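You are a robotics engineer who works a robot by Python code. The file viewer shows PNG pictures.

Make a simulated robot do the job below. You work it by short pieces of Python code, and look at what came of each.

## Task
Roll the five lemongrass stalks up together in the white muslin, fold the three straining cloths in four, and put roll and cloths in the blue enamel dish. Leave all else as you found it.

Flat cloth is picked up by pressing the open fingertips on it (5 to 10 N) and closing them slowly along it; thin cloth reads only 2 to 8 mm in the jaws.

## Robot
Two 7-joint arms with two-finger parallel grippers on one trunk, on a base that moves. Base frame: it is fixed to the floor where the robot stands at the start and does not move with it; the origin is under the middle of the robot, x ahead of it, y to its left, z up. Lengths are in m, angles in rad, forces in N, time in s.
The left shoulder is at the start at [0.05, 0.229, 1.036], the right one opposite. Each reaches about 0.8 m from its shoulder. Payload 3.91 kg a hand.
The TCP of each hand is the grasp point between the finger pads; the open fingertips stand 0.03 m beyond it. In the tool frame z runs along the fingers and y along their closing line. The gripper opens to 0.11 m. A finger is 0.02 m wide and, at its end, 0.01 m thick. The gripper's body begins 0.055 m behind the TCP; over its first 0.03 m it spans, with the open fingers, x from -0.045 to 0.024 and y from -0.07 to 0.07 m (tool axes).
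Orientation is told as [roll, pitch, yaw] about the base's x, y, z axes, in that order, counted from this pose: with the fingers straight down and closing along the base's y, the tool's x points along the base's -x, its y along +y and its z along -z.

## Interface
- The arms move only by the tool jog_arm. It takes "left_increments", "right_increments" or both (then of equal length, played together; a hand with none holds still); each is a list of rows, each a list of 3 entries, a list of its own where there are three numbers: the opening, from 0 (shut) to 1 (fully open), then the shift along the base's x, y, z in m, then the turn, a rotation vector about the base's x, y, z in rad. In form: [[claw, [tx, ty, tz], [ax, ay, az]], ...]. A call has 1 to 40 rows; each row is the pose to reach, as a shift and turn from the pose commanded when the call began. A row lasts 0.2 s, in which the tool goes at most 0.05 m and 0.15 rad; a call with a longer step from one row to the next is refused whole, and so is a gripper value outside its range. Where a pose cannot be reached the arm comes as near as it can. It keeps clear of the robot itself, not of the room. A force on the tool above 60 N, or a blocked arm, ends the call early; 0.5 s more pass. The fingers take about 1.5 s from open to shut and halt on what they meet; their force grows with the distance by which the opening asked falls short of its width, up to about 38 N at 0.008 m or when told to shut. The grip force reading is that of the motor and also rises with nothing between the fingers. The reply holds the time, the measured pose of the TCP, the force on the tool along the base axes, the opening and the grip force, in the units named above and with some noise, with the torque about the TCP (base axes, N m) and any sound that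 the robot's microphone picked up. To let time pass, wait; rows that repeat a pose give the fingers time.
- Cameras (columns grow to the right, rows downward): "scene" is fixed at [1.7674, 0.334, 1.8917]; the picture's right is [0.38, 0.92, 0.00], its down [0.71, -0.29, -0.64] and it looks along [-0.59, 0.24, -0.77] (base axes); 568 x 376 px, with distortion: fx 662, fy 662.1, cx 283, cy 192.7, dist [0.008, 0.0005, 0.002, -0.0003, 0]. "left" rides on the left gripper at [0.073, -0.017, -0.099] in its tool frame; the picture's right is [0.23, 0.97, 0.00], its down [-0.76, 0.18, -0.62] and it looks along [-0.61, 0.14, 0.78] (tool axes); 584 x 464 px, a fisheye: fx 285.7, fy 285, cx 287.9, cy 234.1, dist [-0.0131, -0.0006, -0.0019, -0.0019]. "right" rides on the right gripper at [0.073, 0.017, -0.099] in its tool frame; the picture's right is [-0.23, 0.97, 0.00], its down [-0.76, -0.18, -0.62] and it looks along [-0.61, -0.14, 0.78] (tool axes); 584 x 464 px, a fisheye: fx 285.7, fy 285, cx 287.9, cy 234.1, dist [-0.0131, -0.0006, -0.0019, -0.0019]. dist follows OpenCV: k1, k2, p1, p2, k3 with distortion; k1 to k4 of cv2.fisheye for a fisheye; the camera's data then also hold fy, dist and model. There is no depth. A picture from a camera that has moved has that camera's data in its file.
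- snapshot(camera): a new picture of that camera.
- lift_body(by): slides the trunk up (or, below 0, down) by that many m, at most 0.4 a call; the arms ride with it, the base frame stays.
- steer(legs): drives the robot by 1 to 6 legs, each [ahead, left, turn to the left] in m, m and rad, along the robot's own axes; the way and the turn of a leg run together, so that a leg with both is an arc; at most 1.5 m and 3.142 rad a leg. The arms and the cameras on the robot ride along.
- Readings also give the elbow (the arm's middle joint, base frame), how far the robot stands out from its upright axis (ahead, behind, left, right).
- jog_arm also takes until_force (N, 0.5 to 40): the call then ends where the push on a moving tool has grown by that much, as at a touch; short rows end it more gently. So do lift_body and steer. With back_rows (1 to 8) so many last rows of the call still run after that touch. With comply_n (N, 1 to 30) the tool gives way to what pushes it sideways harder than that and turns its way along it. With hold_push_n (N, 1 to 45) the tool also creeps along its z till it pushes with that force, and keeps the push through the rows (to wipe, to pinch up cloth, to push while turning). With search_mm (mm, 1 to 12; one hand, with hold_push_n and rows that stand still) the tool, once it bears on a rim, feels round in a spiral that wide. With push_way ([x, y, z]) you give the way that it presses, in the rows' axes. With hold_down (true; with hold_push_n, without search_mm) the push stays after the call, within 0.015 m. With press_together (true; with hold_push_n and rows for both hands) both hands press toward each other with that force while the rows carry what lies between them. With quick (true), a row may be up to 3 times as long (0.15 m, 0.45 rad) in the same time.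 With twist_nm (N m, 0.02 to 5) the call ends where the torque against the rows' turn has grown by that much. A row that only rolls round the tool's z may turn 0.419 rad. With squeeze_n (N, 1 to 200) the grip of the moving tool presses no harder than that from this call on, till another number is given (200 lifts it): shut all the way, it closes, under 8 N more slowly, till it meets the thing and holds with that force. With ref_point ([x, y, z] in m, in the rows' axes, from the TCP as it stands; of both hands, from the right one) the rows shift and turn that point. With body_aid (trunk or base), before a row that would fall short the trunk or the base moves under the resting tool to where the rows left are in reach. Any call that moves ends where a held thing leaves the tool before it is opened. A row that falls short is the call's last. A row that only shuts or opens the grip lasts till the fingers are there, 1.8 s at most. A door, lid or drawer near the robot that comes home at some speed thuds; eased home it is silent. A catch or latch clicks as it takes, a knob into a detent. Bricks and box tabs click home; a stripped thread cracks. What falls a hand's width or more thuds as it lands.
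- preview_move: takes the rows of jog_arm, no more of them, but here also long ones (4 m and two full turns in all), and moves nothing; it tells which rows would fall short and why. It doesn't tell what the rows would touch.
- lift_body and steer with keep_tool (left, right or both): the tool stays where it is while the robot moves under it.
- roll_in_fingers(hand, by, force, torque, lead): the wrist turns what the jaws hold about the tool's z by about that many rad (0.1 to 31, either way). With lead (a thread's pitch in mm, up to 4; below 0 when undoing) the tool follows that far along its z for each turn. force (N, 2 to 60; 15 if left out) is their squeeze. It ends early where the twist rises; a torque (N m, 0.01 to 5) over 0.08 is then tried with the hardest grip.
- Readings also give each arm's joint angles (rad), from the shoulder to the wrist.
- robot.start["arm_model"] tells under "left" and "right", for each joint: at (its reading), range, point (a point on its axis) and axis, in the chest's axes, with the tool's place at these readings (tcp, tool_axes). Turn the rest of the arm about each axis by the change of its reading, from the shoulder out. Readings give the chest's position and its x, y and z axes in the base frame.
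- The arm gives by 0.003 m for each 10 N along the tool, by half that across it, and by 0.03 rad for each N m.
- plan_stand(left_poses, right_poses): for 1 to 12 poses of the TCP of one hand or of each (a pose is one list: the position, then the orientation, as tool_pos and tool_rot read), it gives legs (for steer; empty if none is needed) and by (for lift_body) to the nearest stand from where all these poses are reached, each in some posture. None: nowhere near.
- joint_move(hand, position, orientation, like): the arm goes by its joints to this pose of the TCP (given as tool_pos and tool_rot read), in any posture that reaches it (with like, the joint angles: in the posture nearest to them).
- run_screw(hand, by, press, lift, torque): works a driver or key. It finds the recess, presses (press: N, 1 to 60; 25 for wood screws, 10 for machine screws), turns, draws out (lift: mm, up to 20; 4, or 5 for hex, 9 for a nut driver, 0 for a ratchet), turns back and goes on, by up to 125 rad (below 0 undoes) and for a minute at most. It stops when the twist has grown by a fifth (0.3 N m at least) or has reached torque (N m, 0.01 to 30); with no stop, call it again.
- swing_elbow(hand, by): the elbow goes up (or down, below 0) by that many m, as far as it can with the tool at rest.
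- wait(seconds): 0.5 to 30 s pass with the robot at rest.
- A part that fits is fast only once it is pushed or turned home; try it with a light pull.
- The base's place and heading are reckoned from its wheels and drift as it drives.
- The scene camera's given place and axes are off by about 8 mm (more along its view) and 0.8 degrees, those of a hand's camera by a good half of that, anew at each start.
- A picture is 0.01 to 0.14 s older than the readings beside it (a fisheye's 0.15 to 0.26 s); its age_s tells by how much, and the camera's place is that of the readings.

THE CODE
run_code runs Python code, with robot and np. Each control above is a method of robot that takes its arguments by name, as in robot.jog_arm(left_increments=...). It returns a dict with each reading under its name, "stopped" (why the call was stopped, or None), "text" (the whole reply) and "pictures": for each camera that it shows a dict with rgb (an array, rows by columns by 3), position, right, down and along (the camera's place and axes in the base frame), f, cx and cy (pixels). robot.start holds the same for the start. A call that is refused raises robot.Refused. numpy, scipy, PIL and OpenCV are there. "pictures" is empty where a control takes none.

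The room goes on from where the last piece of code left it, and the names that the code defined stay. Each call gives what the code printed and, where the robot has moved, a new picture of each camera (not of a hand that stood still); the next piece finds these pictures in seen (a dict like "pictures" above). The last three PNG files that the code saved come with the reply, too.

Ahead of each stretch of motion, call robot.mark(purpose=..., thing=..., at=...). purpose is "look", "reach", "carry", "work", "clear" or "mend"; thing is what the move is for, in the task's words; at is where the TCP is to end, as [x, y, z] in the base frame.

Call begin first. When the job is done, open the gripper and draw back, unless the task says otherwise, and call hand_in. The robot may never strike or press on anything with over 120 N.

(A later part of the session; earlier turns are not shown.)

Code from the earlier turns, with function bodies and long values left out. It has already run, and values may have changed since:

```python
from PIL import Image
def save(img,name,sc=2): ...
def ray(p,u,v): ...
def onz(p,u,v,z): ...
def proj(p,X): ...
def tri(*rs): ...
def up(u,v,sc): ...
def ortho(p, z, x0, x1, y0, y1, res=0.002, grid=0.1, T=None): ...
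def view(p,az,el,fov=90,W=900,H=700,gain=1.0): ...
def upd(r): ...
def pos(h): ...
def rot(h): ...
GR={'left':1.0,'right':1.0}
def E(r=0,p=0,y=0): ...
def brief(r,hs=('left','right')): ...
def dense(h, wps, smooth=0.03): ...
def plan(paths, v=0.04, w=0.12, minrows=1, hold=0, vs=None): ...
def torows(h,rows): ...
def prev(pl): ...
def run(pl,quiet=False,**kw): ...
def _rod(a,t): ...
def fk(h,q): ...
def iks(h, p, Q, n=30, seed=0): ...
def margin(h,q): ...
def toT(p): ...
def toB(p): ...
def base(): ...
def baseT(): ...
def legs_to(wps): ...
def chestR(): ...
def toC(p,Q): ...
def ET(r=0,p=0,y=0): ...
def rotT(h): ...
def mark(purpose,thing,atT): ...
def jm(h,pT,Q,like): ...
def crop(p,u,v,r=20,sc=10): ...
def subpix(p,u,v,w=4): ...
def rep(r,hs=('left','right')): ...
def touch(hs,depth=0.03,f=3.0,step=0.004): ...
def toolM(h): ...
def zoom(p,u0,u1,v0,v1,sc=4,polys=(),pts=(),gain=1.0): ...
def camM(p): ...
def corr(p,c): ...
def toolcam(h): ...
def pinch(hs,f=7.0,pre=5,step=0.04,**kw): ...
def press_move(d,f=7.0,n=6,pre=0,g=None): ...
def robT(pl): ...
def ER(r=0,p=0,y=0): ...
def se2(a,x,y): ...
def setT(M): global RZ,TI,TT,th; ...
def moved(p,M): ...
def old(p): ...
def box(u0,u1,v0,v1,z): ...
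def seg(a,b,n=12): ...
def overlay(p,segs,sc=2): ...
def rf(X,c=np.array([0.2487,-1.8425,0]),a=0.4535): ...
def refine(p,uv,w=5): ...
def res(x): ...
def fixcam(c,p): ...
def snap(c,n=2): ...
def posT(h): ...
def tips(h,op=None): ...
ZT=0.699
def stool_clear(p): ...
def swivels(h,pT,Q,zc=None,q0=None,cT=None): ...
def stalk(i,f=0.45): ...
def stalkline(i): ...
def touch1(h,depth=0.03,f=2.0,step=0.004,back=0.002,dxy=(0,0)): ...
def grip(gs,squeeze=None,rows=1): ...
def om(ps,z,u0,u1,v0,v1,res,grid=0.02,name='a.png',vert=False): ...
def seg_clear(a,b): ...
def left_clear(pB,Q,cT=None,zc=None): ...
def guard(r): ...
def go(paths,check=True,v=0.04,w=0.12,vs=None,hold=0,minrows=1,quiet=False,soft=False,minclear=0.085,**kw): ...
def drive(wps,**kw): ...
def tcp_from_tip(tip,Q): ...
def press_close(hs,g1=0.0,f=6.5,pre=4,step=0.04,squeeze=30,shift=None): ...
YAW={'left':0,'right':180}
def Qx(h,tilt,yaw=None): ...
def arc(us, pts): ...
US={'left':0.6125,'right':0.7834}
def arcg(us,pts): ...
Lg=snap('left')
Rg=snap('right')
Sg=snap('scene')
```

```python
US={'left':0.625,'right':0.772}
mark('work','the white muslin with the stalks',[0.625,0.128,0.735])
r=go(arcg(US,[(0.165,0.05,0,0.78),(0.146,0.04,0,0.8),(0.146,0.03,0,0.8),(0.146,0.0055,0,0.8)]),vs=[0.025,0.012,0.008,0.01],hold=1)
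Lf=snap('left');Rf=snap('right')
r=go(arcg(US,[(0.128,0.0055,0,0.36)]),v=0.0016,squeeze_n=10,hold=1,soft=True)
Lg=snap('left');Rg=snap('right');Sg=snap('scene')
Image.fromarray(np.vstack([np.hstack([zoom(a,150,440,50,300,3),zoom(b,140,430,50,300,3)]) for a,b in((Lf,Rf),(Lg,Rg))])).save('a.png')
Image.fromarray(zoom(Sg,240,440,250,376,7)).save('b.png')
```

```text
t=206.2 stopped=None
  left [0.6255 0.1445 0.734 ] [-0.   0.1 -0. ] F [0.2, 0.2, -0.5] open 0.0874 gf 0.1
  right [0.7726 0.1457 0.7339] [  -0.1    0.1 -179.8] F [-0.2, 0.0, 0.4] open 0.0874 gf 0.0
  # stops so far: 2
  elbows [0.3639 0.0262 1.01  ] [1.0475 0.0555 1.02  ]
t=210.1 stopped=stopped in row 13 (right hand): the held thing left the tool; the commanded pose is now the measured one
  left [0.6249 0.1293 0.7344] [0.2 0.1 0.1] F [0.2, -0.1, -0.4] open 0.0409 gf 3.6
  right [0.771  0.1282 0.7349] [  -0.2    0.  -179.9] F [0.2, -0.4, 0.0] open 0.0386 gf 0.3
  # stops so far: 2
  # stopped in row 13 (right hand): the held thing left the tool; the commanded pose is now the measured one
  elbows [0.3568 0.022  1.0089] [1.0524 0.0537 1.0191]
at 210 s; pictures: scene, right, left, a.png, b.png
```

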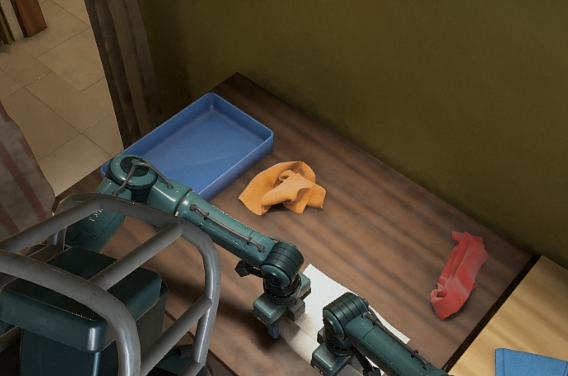

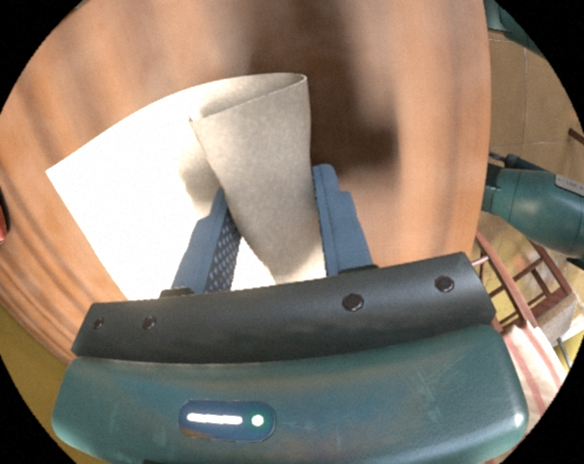

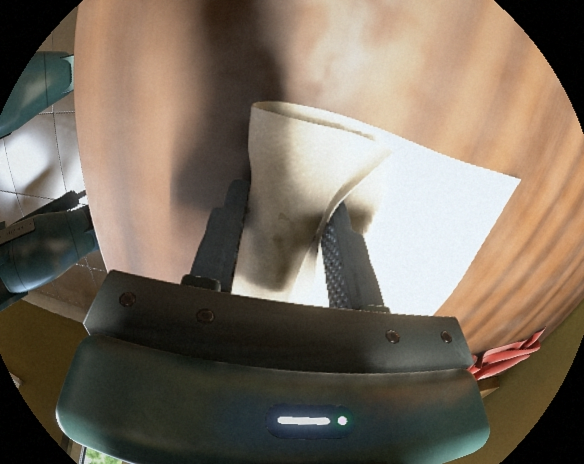

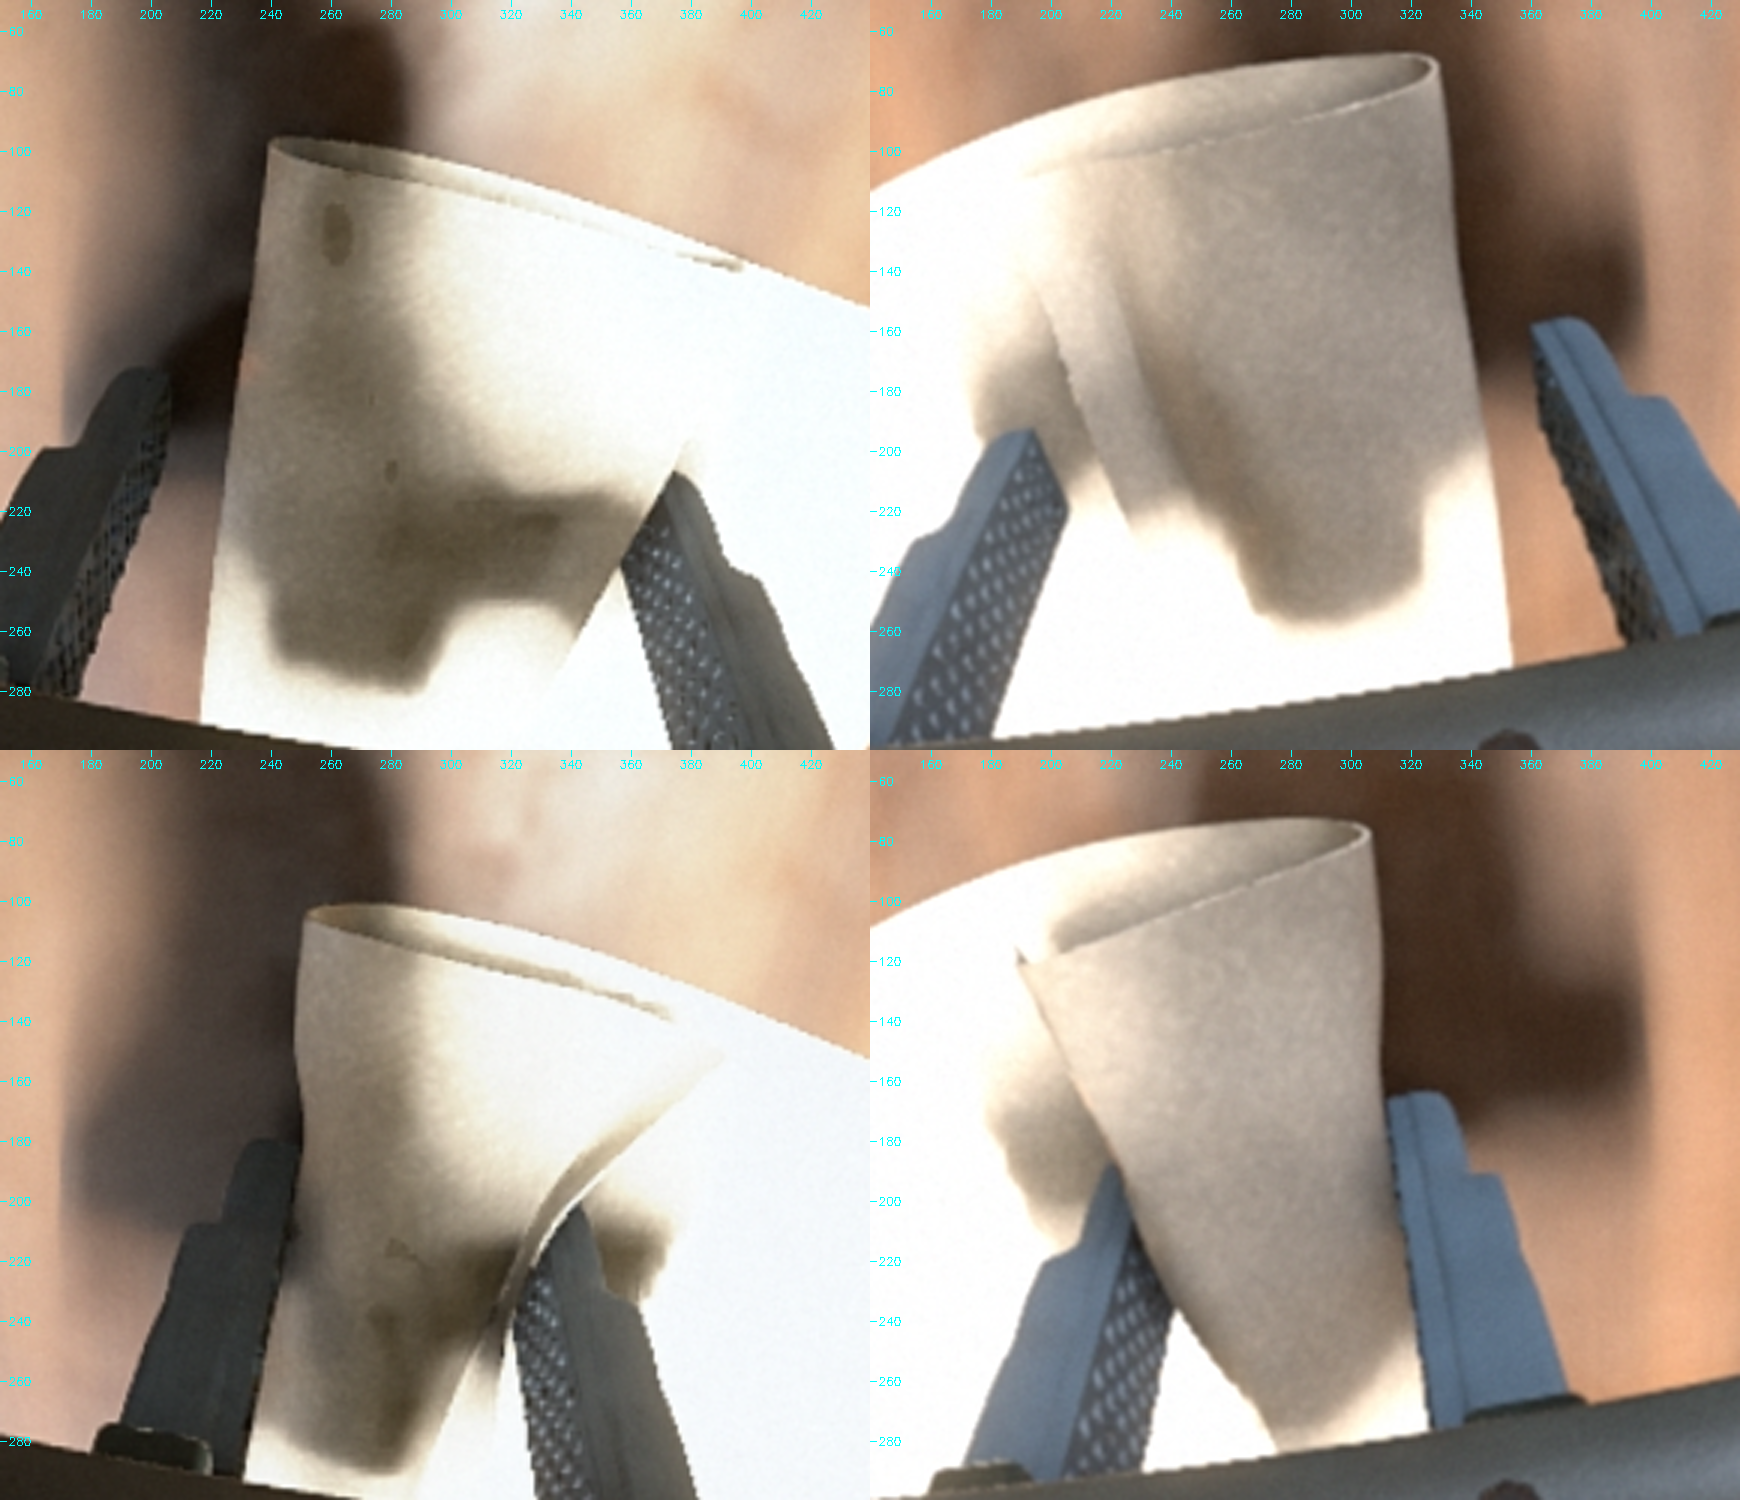

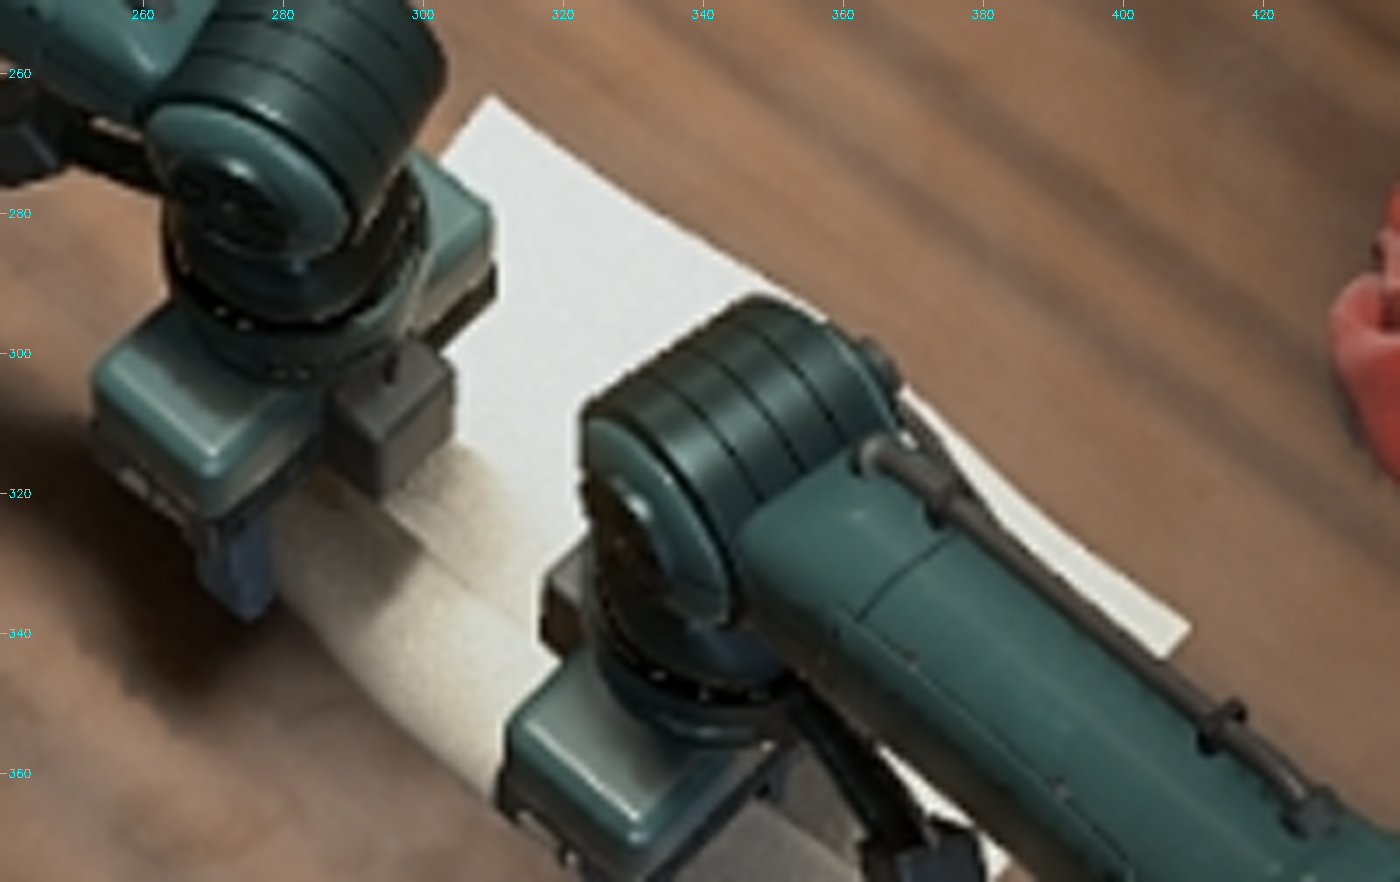

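```python
GR['left']=0.37;GR['right']=0.355
mark('work','the white muslin',[0.61,0.268,0.73])
r=go(arcg(US,[(0.129,0.007,0,0.47),(0.13,0.05,0,0.48)]),vs=[0.0008,0.014])
US={'left':0.607,'right':0.787}
r=go(arcg(US,[(0.20,0.06,0,0.36),(0.262,0.04,0,0.3)]),vs=[0.035,0.03],hold=1)
Lg=snap('left');Rg=snap('right');Sg=snap('scene')
om([Lg,Rg,Sg],0.7005,0.54,0.86,0.06,0.33,0.0006)
Image.fromarray(zoom(Sg,240,440,250,376,7)).save('b.png')
```

```text
t=212.1 stopped=None
  left [0.6251 0.1296 0.7789] [0.2 0.1 0.1] F [0.2, 0.1, -0.6] open 0.0518 gf 0.1
  right [0.7721 0.1297 0.7798] [  -0.2    0.  -180. ] F [0.3, -0.4, 0.2] open 0.0518 gf 0.1
  # stops so far: 2
  elbows [0.3505 0.0234 1.0292] [1.0599 0.055  1.0399]
t=214.0 stopped=None
  left [0.6071 0.2627 0.7686] [-0.5 -0.2 -0. ] F [0.1, 0.0, -0.5] open 0.0339 gf 0.2
  right [0.7868 0.2619 0.7685] [   0.2   -0.2 -180. ] F [0.2, -0.4, 0.1] open 0.0336 gf 0.0
  # stops so far: 2
  elbows [0.4077 0.0497 1.026 ] [1.0085 0.0658 1.032 ]
at 214 s; pictures: scene, right, left, a.png, b.png
```

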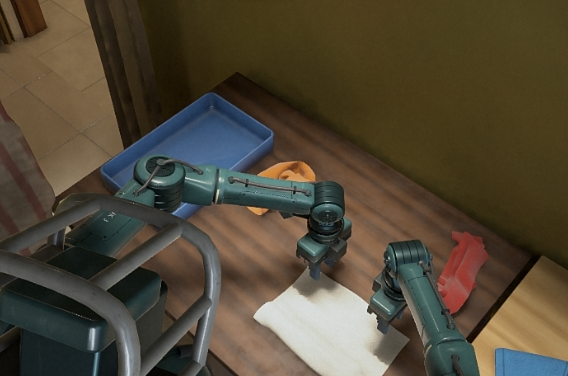

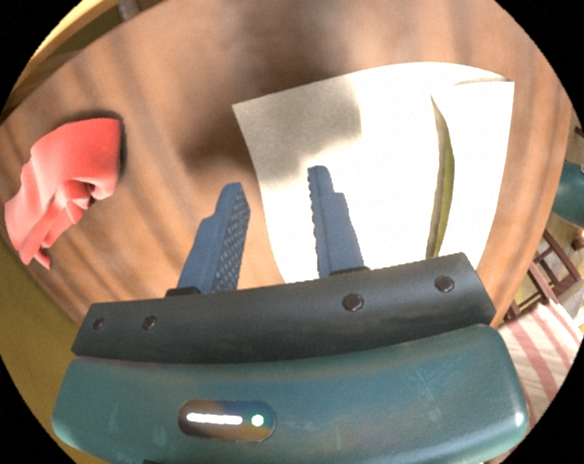

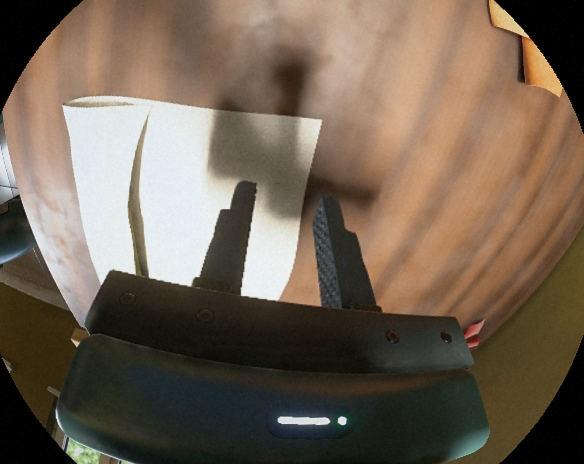

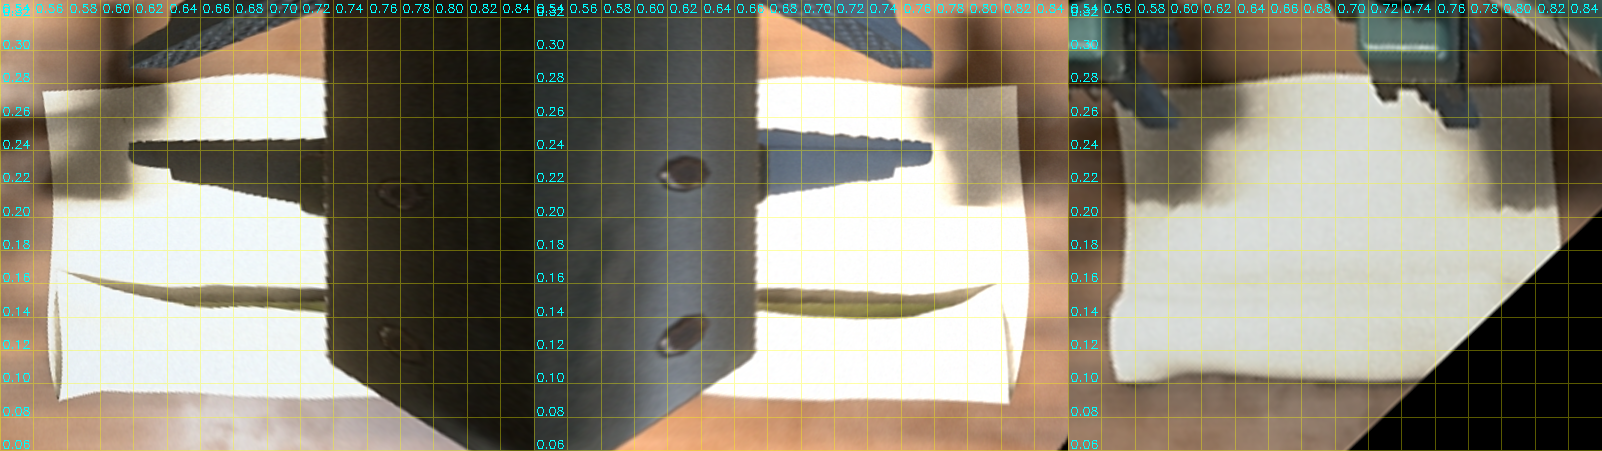

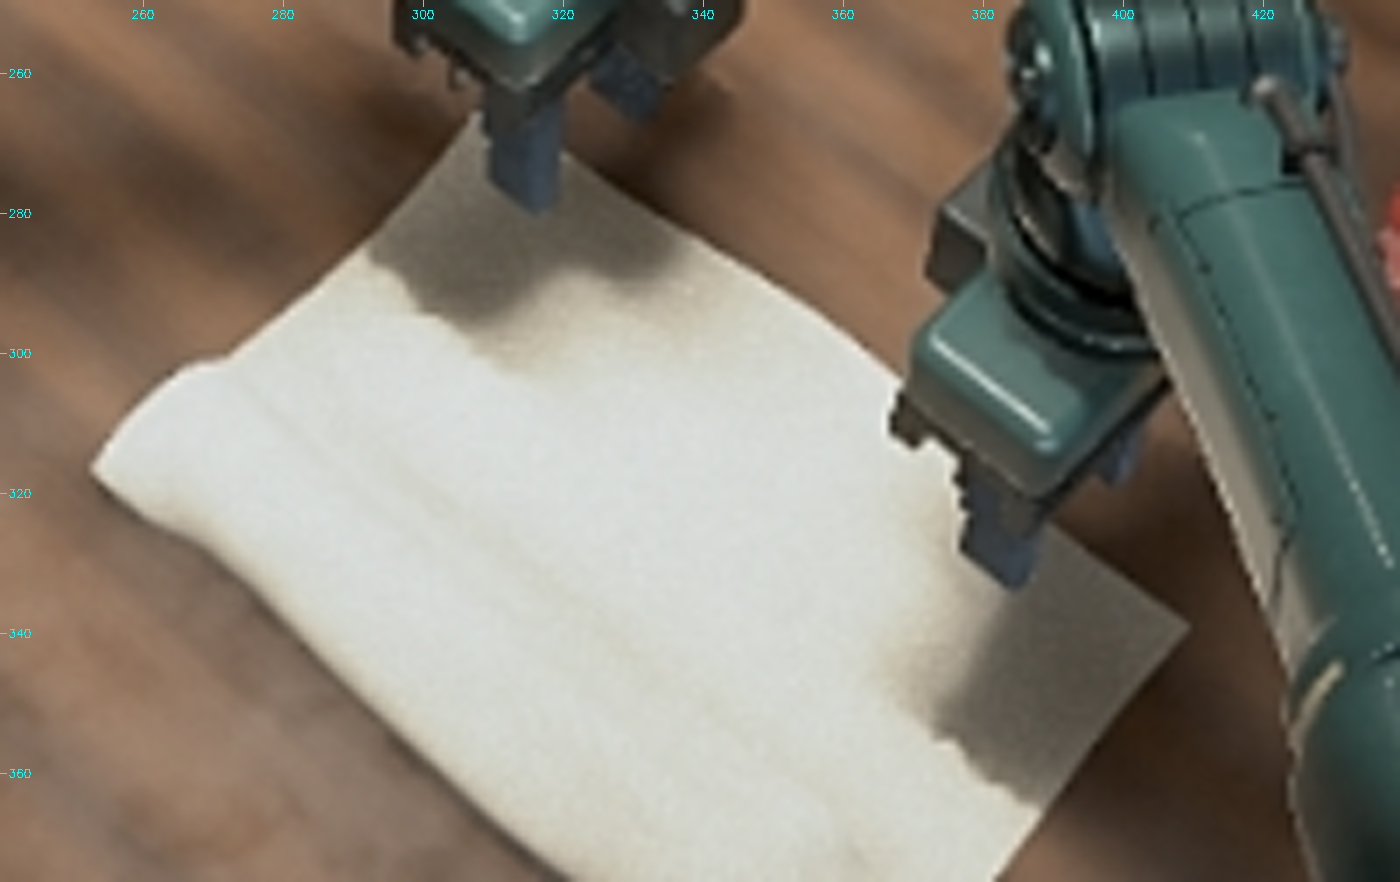

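```python
r=go({'left':[([0.607,0.2635,0.7335],ET(y=0),0.3)],'right':[([0.787,0.2635,0.7335],ET(y=180),0.3)]},v=0.012,hold=1)
r=press_close(['left','right'])
Lg=snap('left');Rg=snap('right');Sg=snap('scene')
om([Lg,Rg,Sg],0.708,0.54,0.86,0.06,0.33,0.0006)
```

```text
t=215.1 stopped=None
  left [0.6071 0.2627 0.7343] [ 0.4  0.2 -0. ] F [-0.1, -0.3, 0.7] open 0.0339 gf 0.2
  right [0.7871 0.2634 0.7334] [  -0.1    0.2 -180. ] F [0.1, -0.4, 0.6] open 0.0336 gf 0.1
  # stops so far: 2
  elbows [0.4144 0.0471 1.0079] [0.9982 0.0637 1.0119]
t=218.6 stopped=None
  left [0.6076 0.263  0.7342] [ 0.4  0.2 -0.1] F [-0.3, 0.3, 6.8] open 0.0017 gf 38.3
  right [0.7868 0.2642 0.7309] [   0.     0.2 -179.9] F [0.8, -0.7, 6.0] open 0.002 gf 38.4
  # stops so far: 2
at 219 s; pictures: scene, right, left, a.png
```

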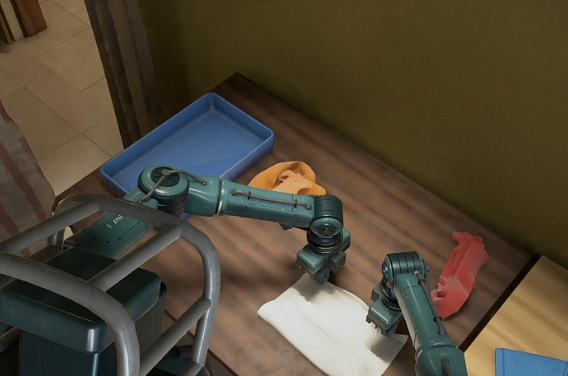

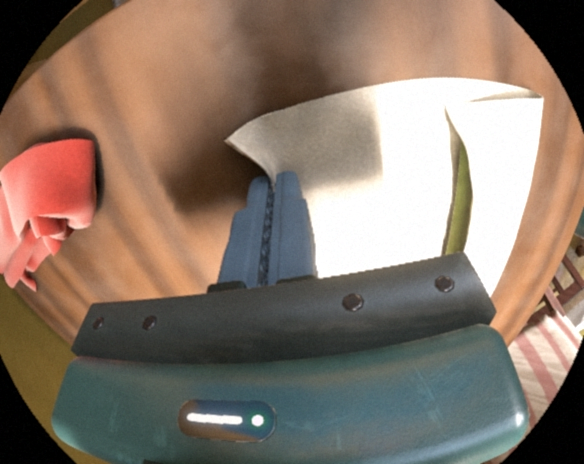

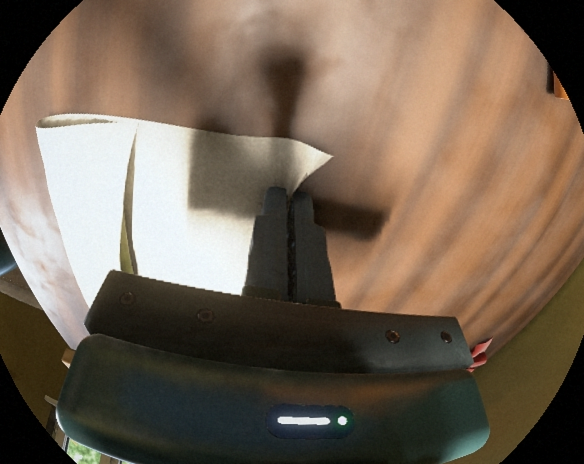

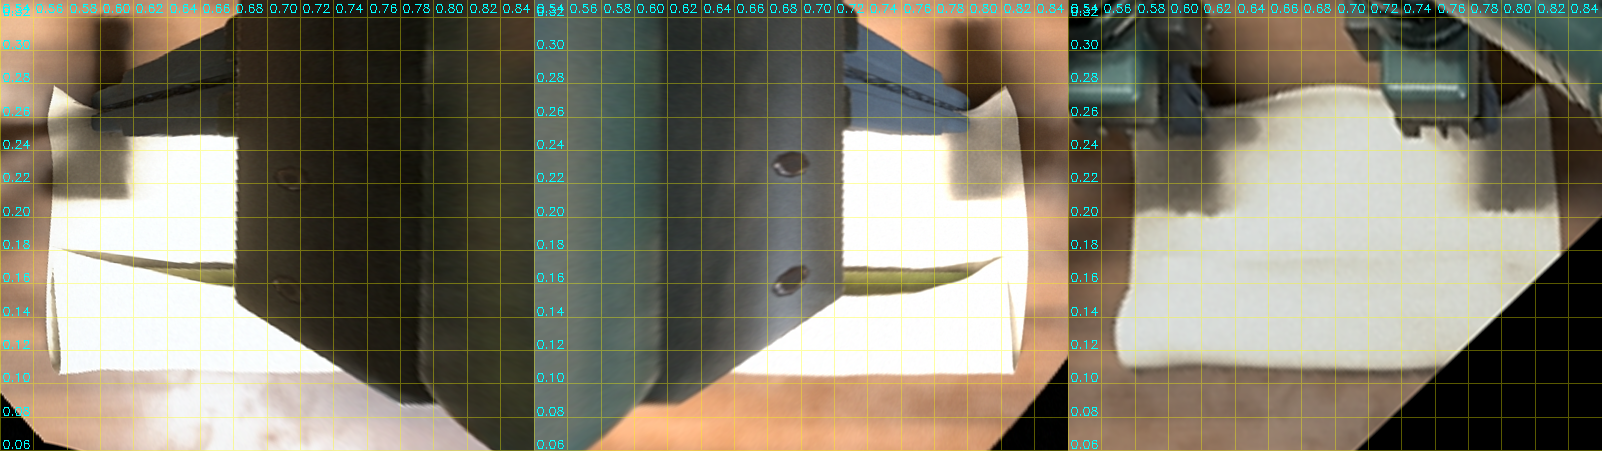

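```python
US={'left':0.6076,'right':0.7868}
mark('work','the white muslin',[0.6076,0.075,0.74])
r=go(arc(US,[(0.260,0.018,0),(0.248,0.045,3),(0.222,0.076,7),(0.18,0.096,12),(0.135,0.089,16),(0.10,0.063,19),(0.085,0.036,20),(0.083,0.014,20)]),v=0.014,w=0.08,hold=1)
Lg=snap('left');Rg=snap('right');Sg=snap('scene')
om([Lg,Rg,Sg],0.708,0.54,0.86,0.0,0.24,0.0006)
```

```text
t=224.0 stopped=None
  left [0.6075 0.0722 0.7385] [19.8 -0.5  0. ] F [2.0, 1.5, -0.2] open 0.0017 gf 37.5
  right [0.7863 0.0722 0.7382] [ -20.1    0.  -180. ] F [-2.0, -1.6, -0.1] open 0.002 gf 38.3
  # stops so far: 2
  elbows [ 0.3172 -0.0096  0.998 ] [1.0735 0.0443 1.01  ]
at 224 s; pictures: scene, right, left, a.png
```

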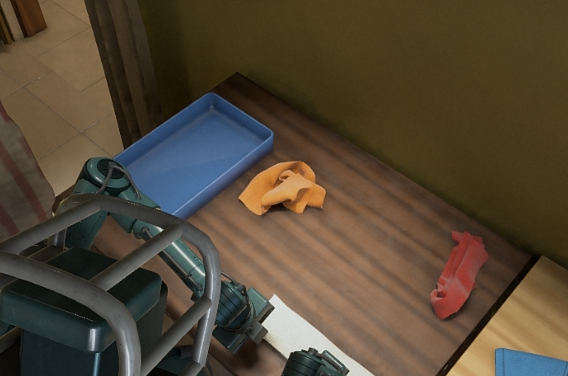

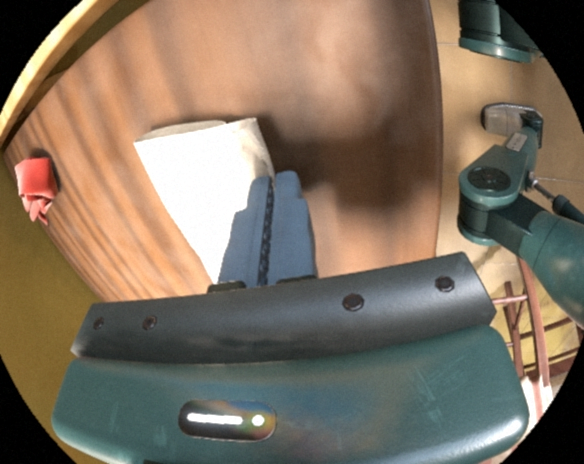

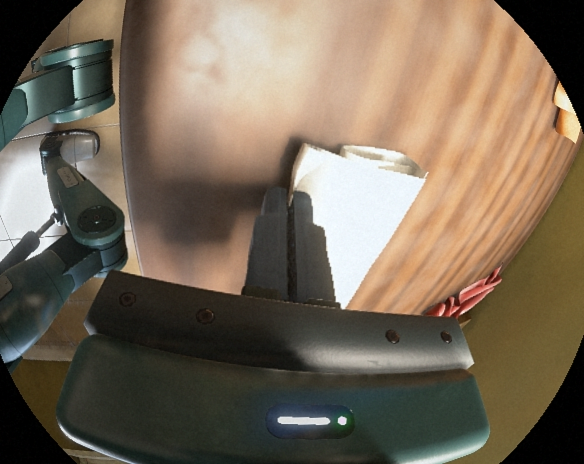

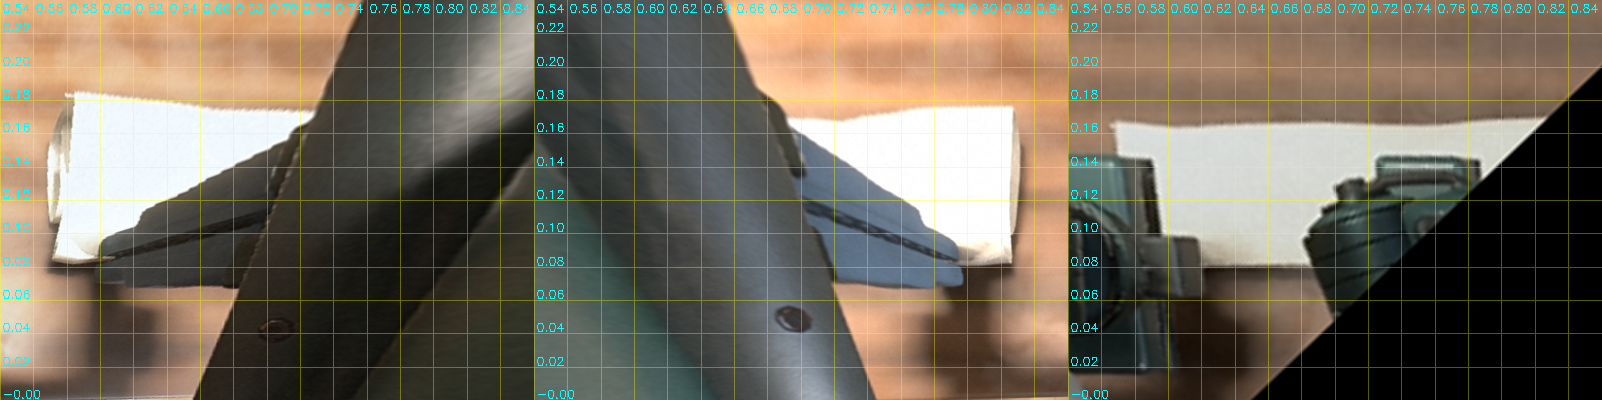

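```python
r=grip({'left':0.18,'right':0.18})
r=go(arcg(US,[(0.072,0.013,15,0.18),(0.056,0.012,8,0.18),(0.06,0.05,3,0.3)]),vs=[0.009,0.01,0.02],w=0.08)
US={'left':0.625,'right':0.772}
mark('reach','the muslin roll',[0.625,0.137,0.735])
r=go(arcg(US,[(0.11,0.06,0,0.62),(0.139,0.05,0,0.72)]),vs=[0.015,0.012],hold=1)
Lg=snap('left');Rg=snap('right');Sg=snap('scene')
om([Lg,Rg,Sg],0.708,0.54,0.86,0.0,0.24,0.0006)
Image.fromarray(np.hstack([zoom(Lg,150,440,30,300,3,gain=0.6),zoom(Rg,140,430,30,300,3,gain=0.6)])).save('b.png')
```

```text
t=224.6 stopped=None
  left [0.6068 0.0727 0.7375] [20.1 -0.1 -0. ] F [0.0, 0.3, -0.5] open 0.0199 gf 0.1
  right [0.7879 0.0719 0.7382] [ -20.1   -0.1 -180. ] F [0.0, -0.2, 0.1] open 0.0199 gf 0.0
  # stops so far: 2
t=226.4 stopped=None
  left [0.608  0.0583 0.7792] [ 2.8 -0.1  0.1] F [0.2, 0.0, -0.3] open 0.0333 gf 0.1
  right [0.7861 0.0584 0.7793] [ -2.9   0.  179.9] F [0.3, -0.1, 0.3] open 0.0333 gf 0.2
  # stops so far: 2
  elbows [ 0.3163 -0.0012  1.0239] [1.0836 0.0465 1.0369]
t=228.8 stopped=None
  left [0.6248 0.1392 0.7793] [-0.2  0.1 -0.2] F [-0.1, 0.0, -0.5] open 0.0798 gf 0.2
  right [0.7722 0.1393 0.7786] [  0.2   0.2 179.9] F [0.1, -0.4, 0.2] open 0.0798 gf 0.1
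  # stops so far: 2
  elbows [0.3537 0.0248 1.0291] [1.0569 0.0558 1.0362]
at 229 s; pictures: scene, right, left, a.png, b.png
```

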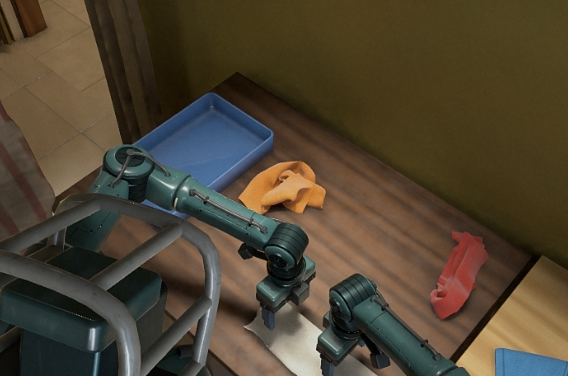

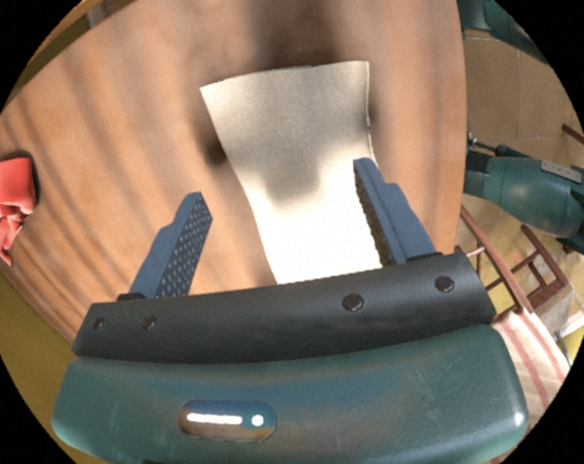

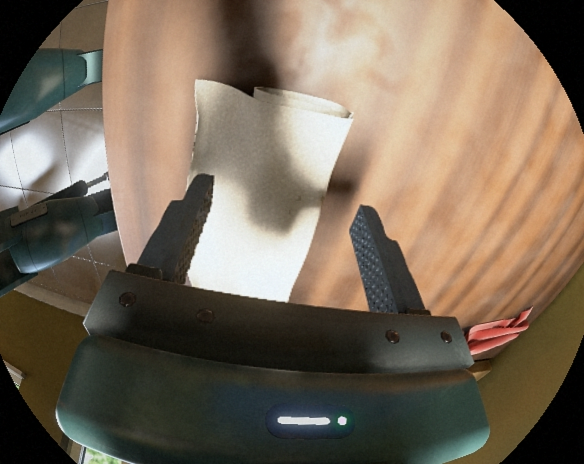

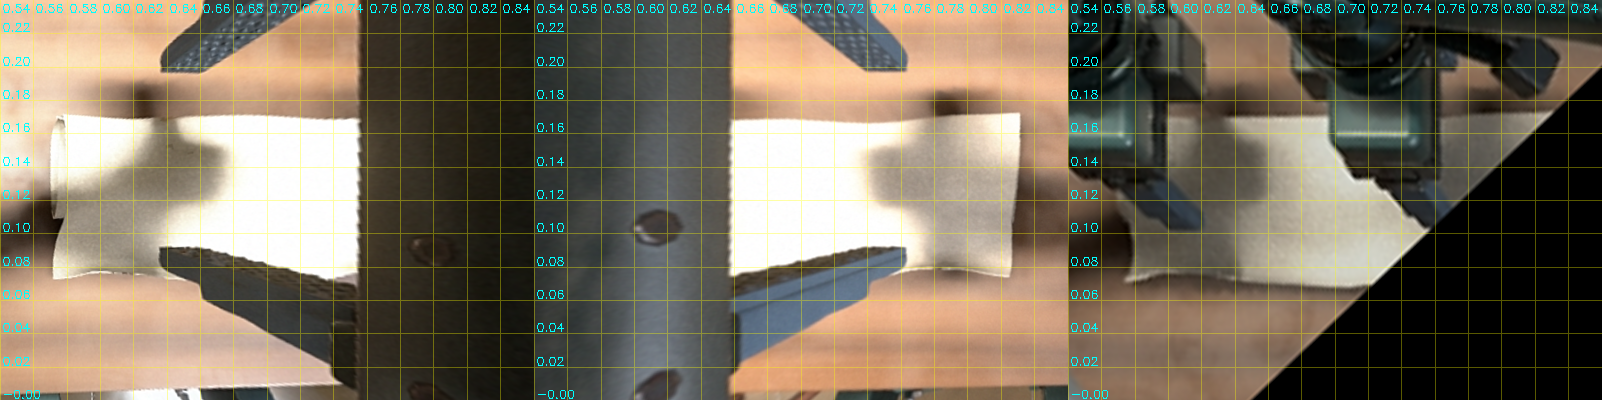

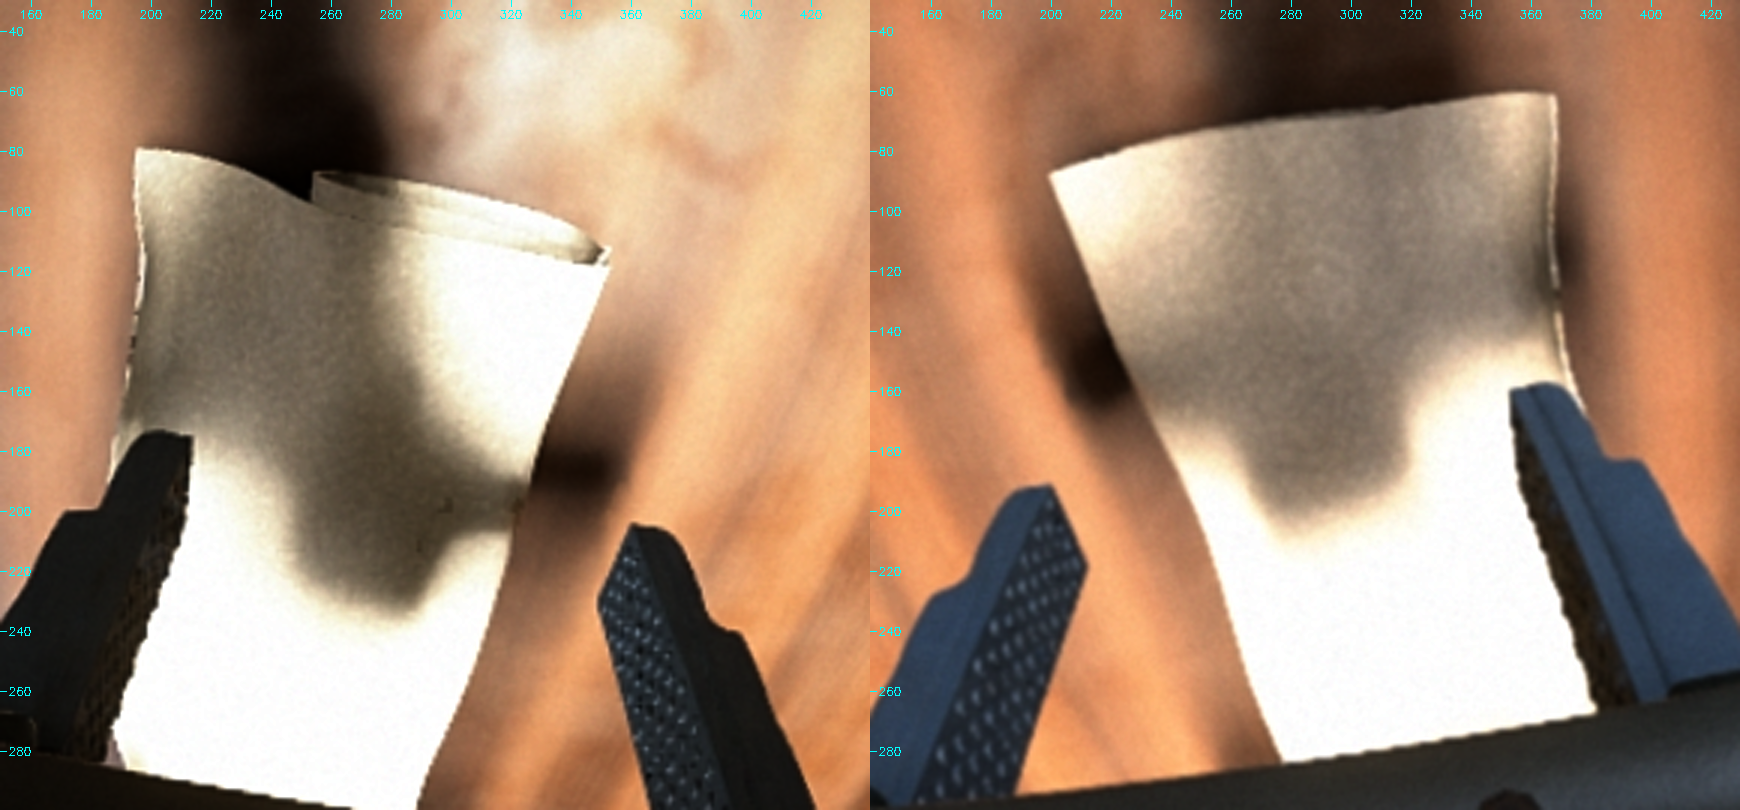

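```python
mark('work','the muslin roll',[0.625,0.124,0.735])
r=go(arcg(US,[(0.1385,0.03,0,0.68),(0.1385,0.0055,0,0.68)]),vs=[0.01,0.008],hold=1)
r=go(arcg(US,[(0.121,0.0055,0,0.30)]),v=0.0017,squeeze_n=10,hold=1,soft=True)
Lg=snap('left');Rg=snap('right');Sg=snap('scene')
Image.fromarray(np.hstack([zoom(Lg,150,440,30,300,3,gain=0.7),zoom(Rg,140,430,30,300,3,gain=0.7)])).save('b.png')
```

```text
t=230.6 stopped=None
  left [0.6245 0.1383 0.7341] [0.  0.  0.1] F [0.0, 0.3, -0.1] open 0.0739 gf 0.1
  right [0.7718 0.1386 0.7345] [  -0.2   -0.1 -180. ] F [0.2, -0.3, 0.9] open 0.0739 gf 0.2
  # stops so far: 2
  elbows [0.3591 0.0219 1.0059] [1.0505 0.0524 1.0158]
t=234.5 stopped=None
  left [0.6255 0.1215 0.7352] [0.3 0.  0.2] F [0.1, 0.2, 1.1] open 0.0333 gf 1.8
  right [0.7722 0.1212 0.7348] [   0.1    0.  -179.7] F [0.2, -0.7, 3.1] open 0.0336 gf 5.4
  # stops so far: 2
  elbows [0.3543 0.019  1.005 ] [1.0553 0.051  1.0139]
at 237 s; pictures: scene, right, left, b.png
```

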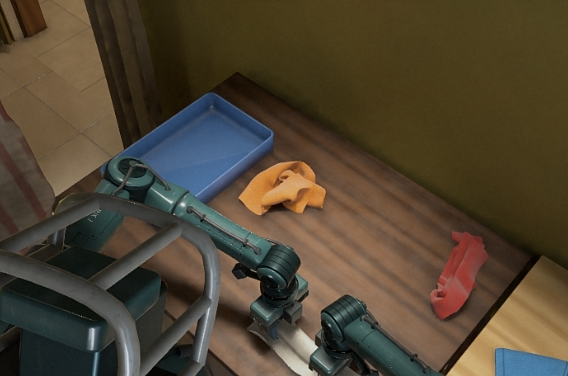

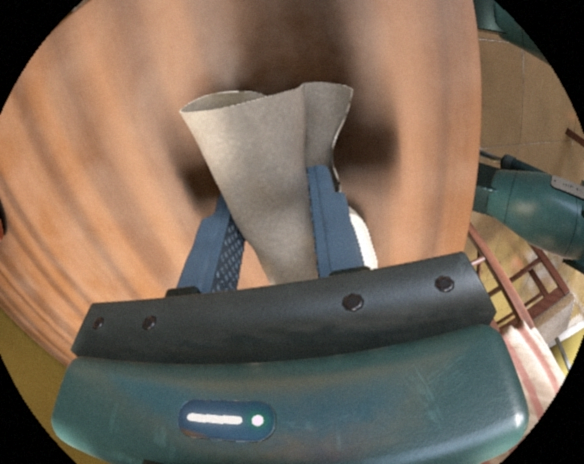

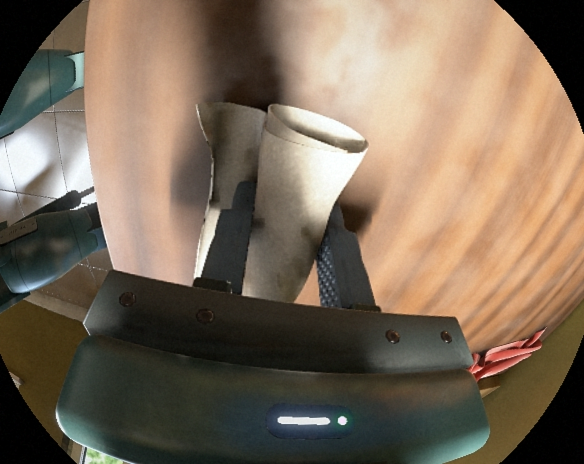

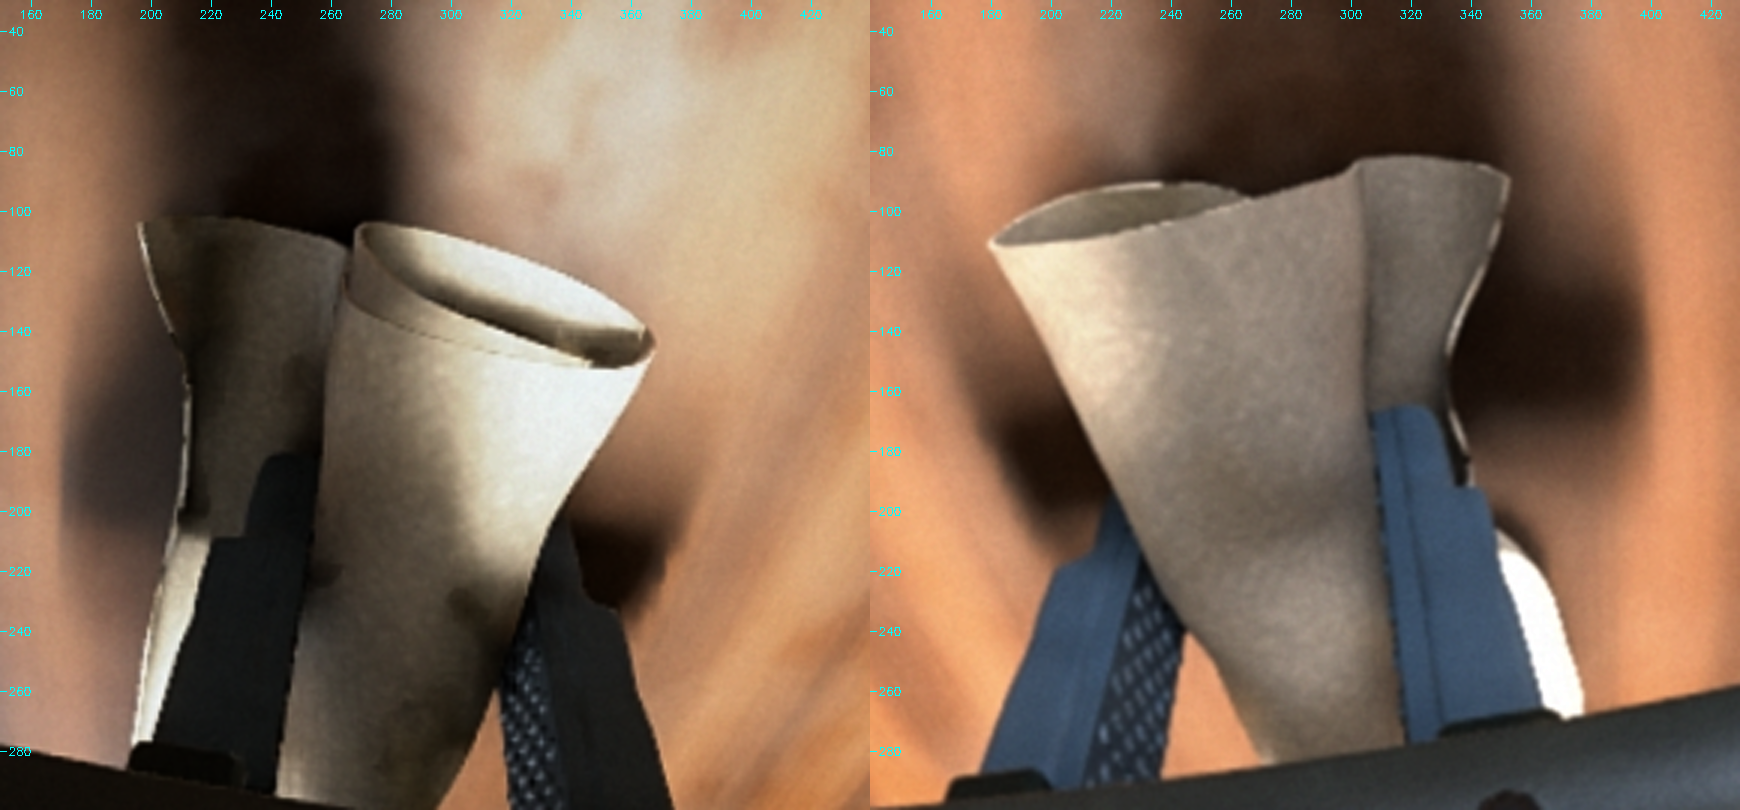

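```python
r=grip({'left':0.0,'right':0.0},squeeze=10)
mark('carry','the muslin roll',[0.55,0.42,0.745])
def arc2(pts):  # (du, v, z, tilt)
    return {h:[(tcp_from_tip([u+du,v,ZT+z],Qx(h,t)),Qx(h,t),None) for du,v,z,t in pts] for h,u in US.items()}
r=go(arc2([(0,0.121,0.03,0),(-0.01,0.16,0.065,6),(-0.06,0.38,0.07,30),(-0.072,0.465,0.06,38)]),vs=[0.012,0.025,0.035,0.03],w=0.08,hold=1)
Lg=snap('left');Rg=snap('right');Sg=snap('scene')
Image.fromarray(np.hstack([zoom(Lg,150,440,30,300,3,gain=0.7),zoom(Rg,140,430,30,300,3,gain=0.7)])).save('b.png')
Image.fromarray(zoom(Sg,280,500,150,330,6)).save('a.png')
```

```text
t=238.0 stopped=None
  left [0.626  0.1212 0.7355] [ 0.2 -0.2 -0.2] F [0.4, 0.5, 2.0] open 0.0277 gf 9.6
  right [0.7723 0.1207 0.7347] [   0.2   -0.1 -180. ] F [-0.2, -2.0, 2.2] open 0.0283 gf 6.3
  # stops so far: 2
NOT RUN: right hand would fall short: row 13, 14, 15 (row 13: the arm is stretched; short by 0.023 m and 0.035 rad; no clear posture reaches the last pose from here; it does with the base 0.1 m ahead and 0.0 to the left; with body_aid the robot looks for a place from which the rows are in reach)
Traceback (most recent call last):
  File "code77", line 6, in <module>
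    r=go(arc2([(0,0.121,0.03,0),(-0.01,0.16,0.065,6),(-0.06,0.38,0.07,30),(-0.072,0.465,0.06,38)]),vs=[0.012,0.025,0.035,0.03],w=0.08,hold=1)
  File "code56", line 32, in go
    print('NOT RUN:',t); raise RuntimeError('preview')
                         ^^^^^^^^^^^^^^^^^^^^^^^^^^^^^
RuntimeError: preview
at 238 s; pictures: scene, right, left
```

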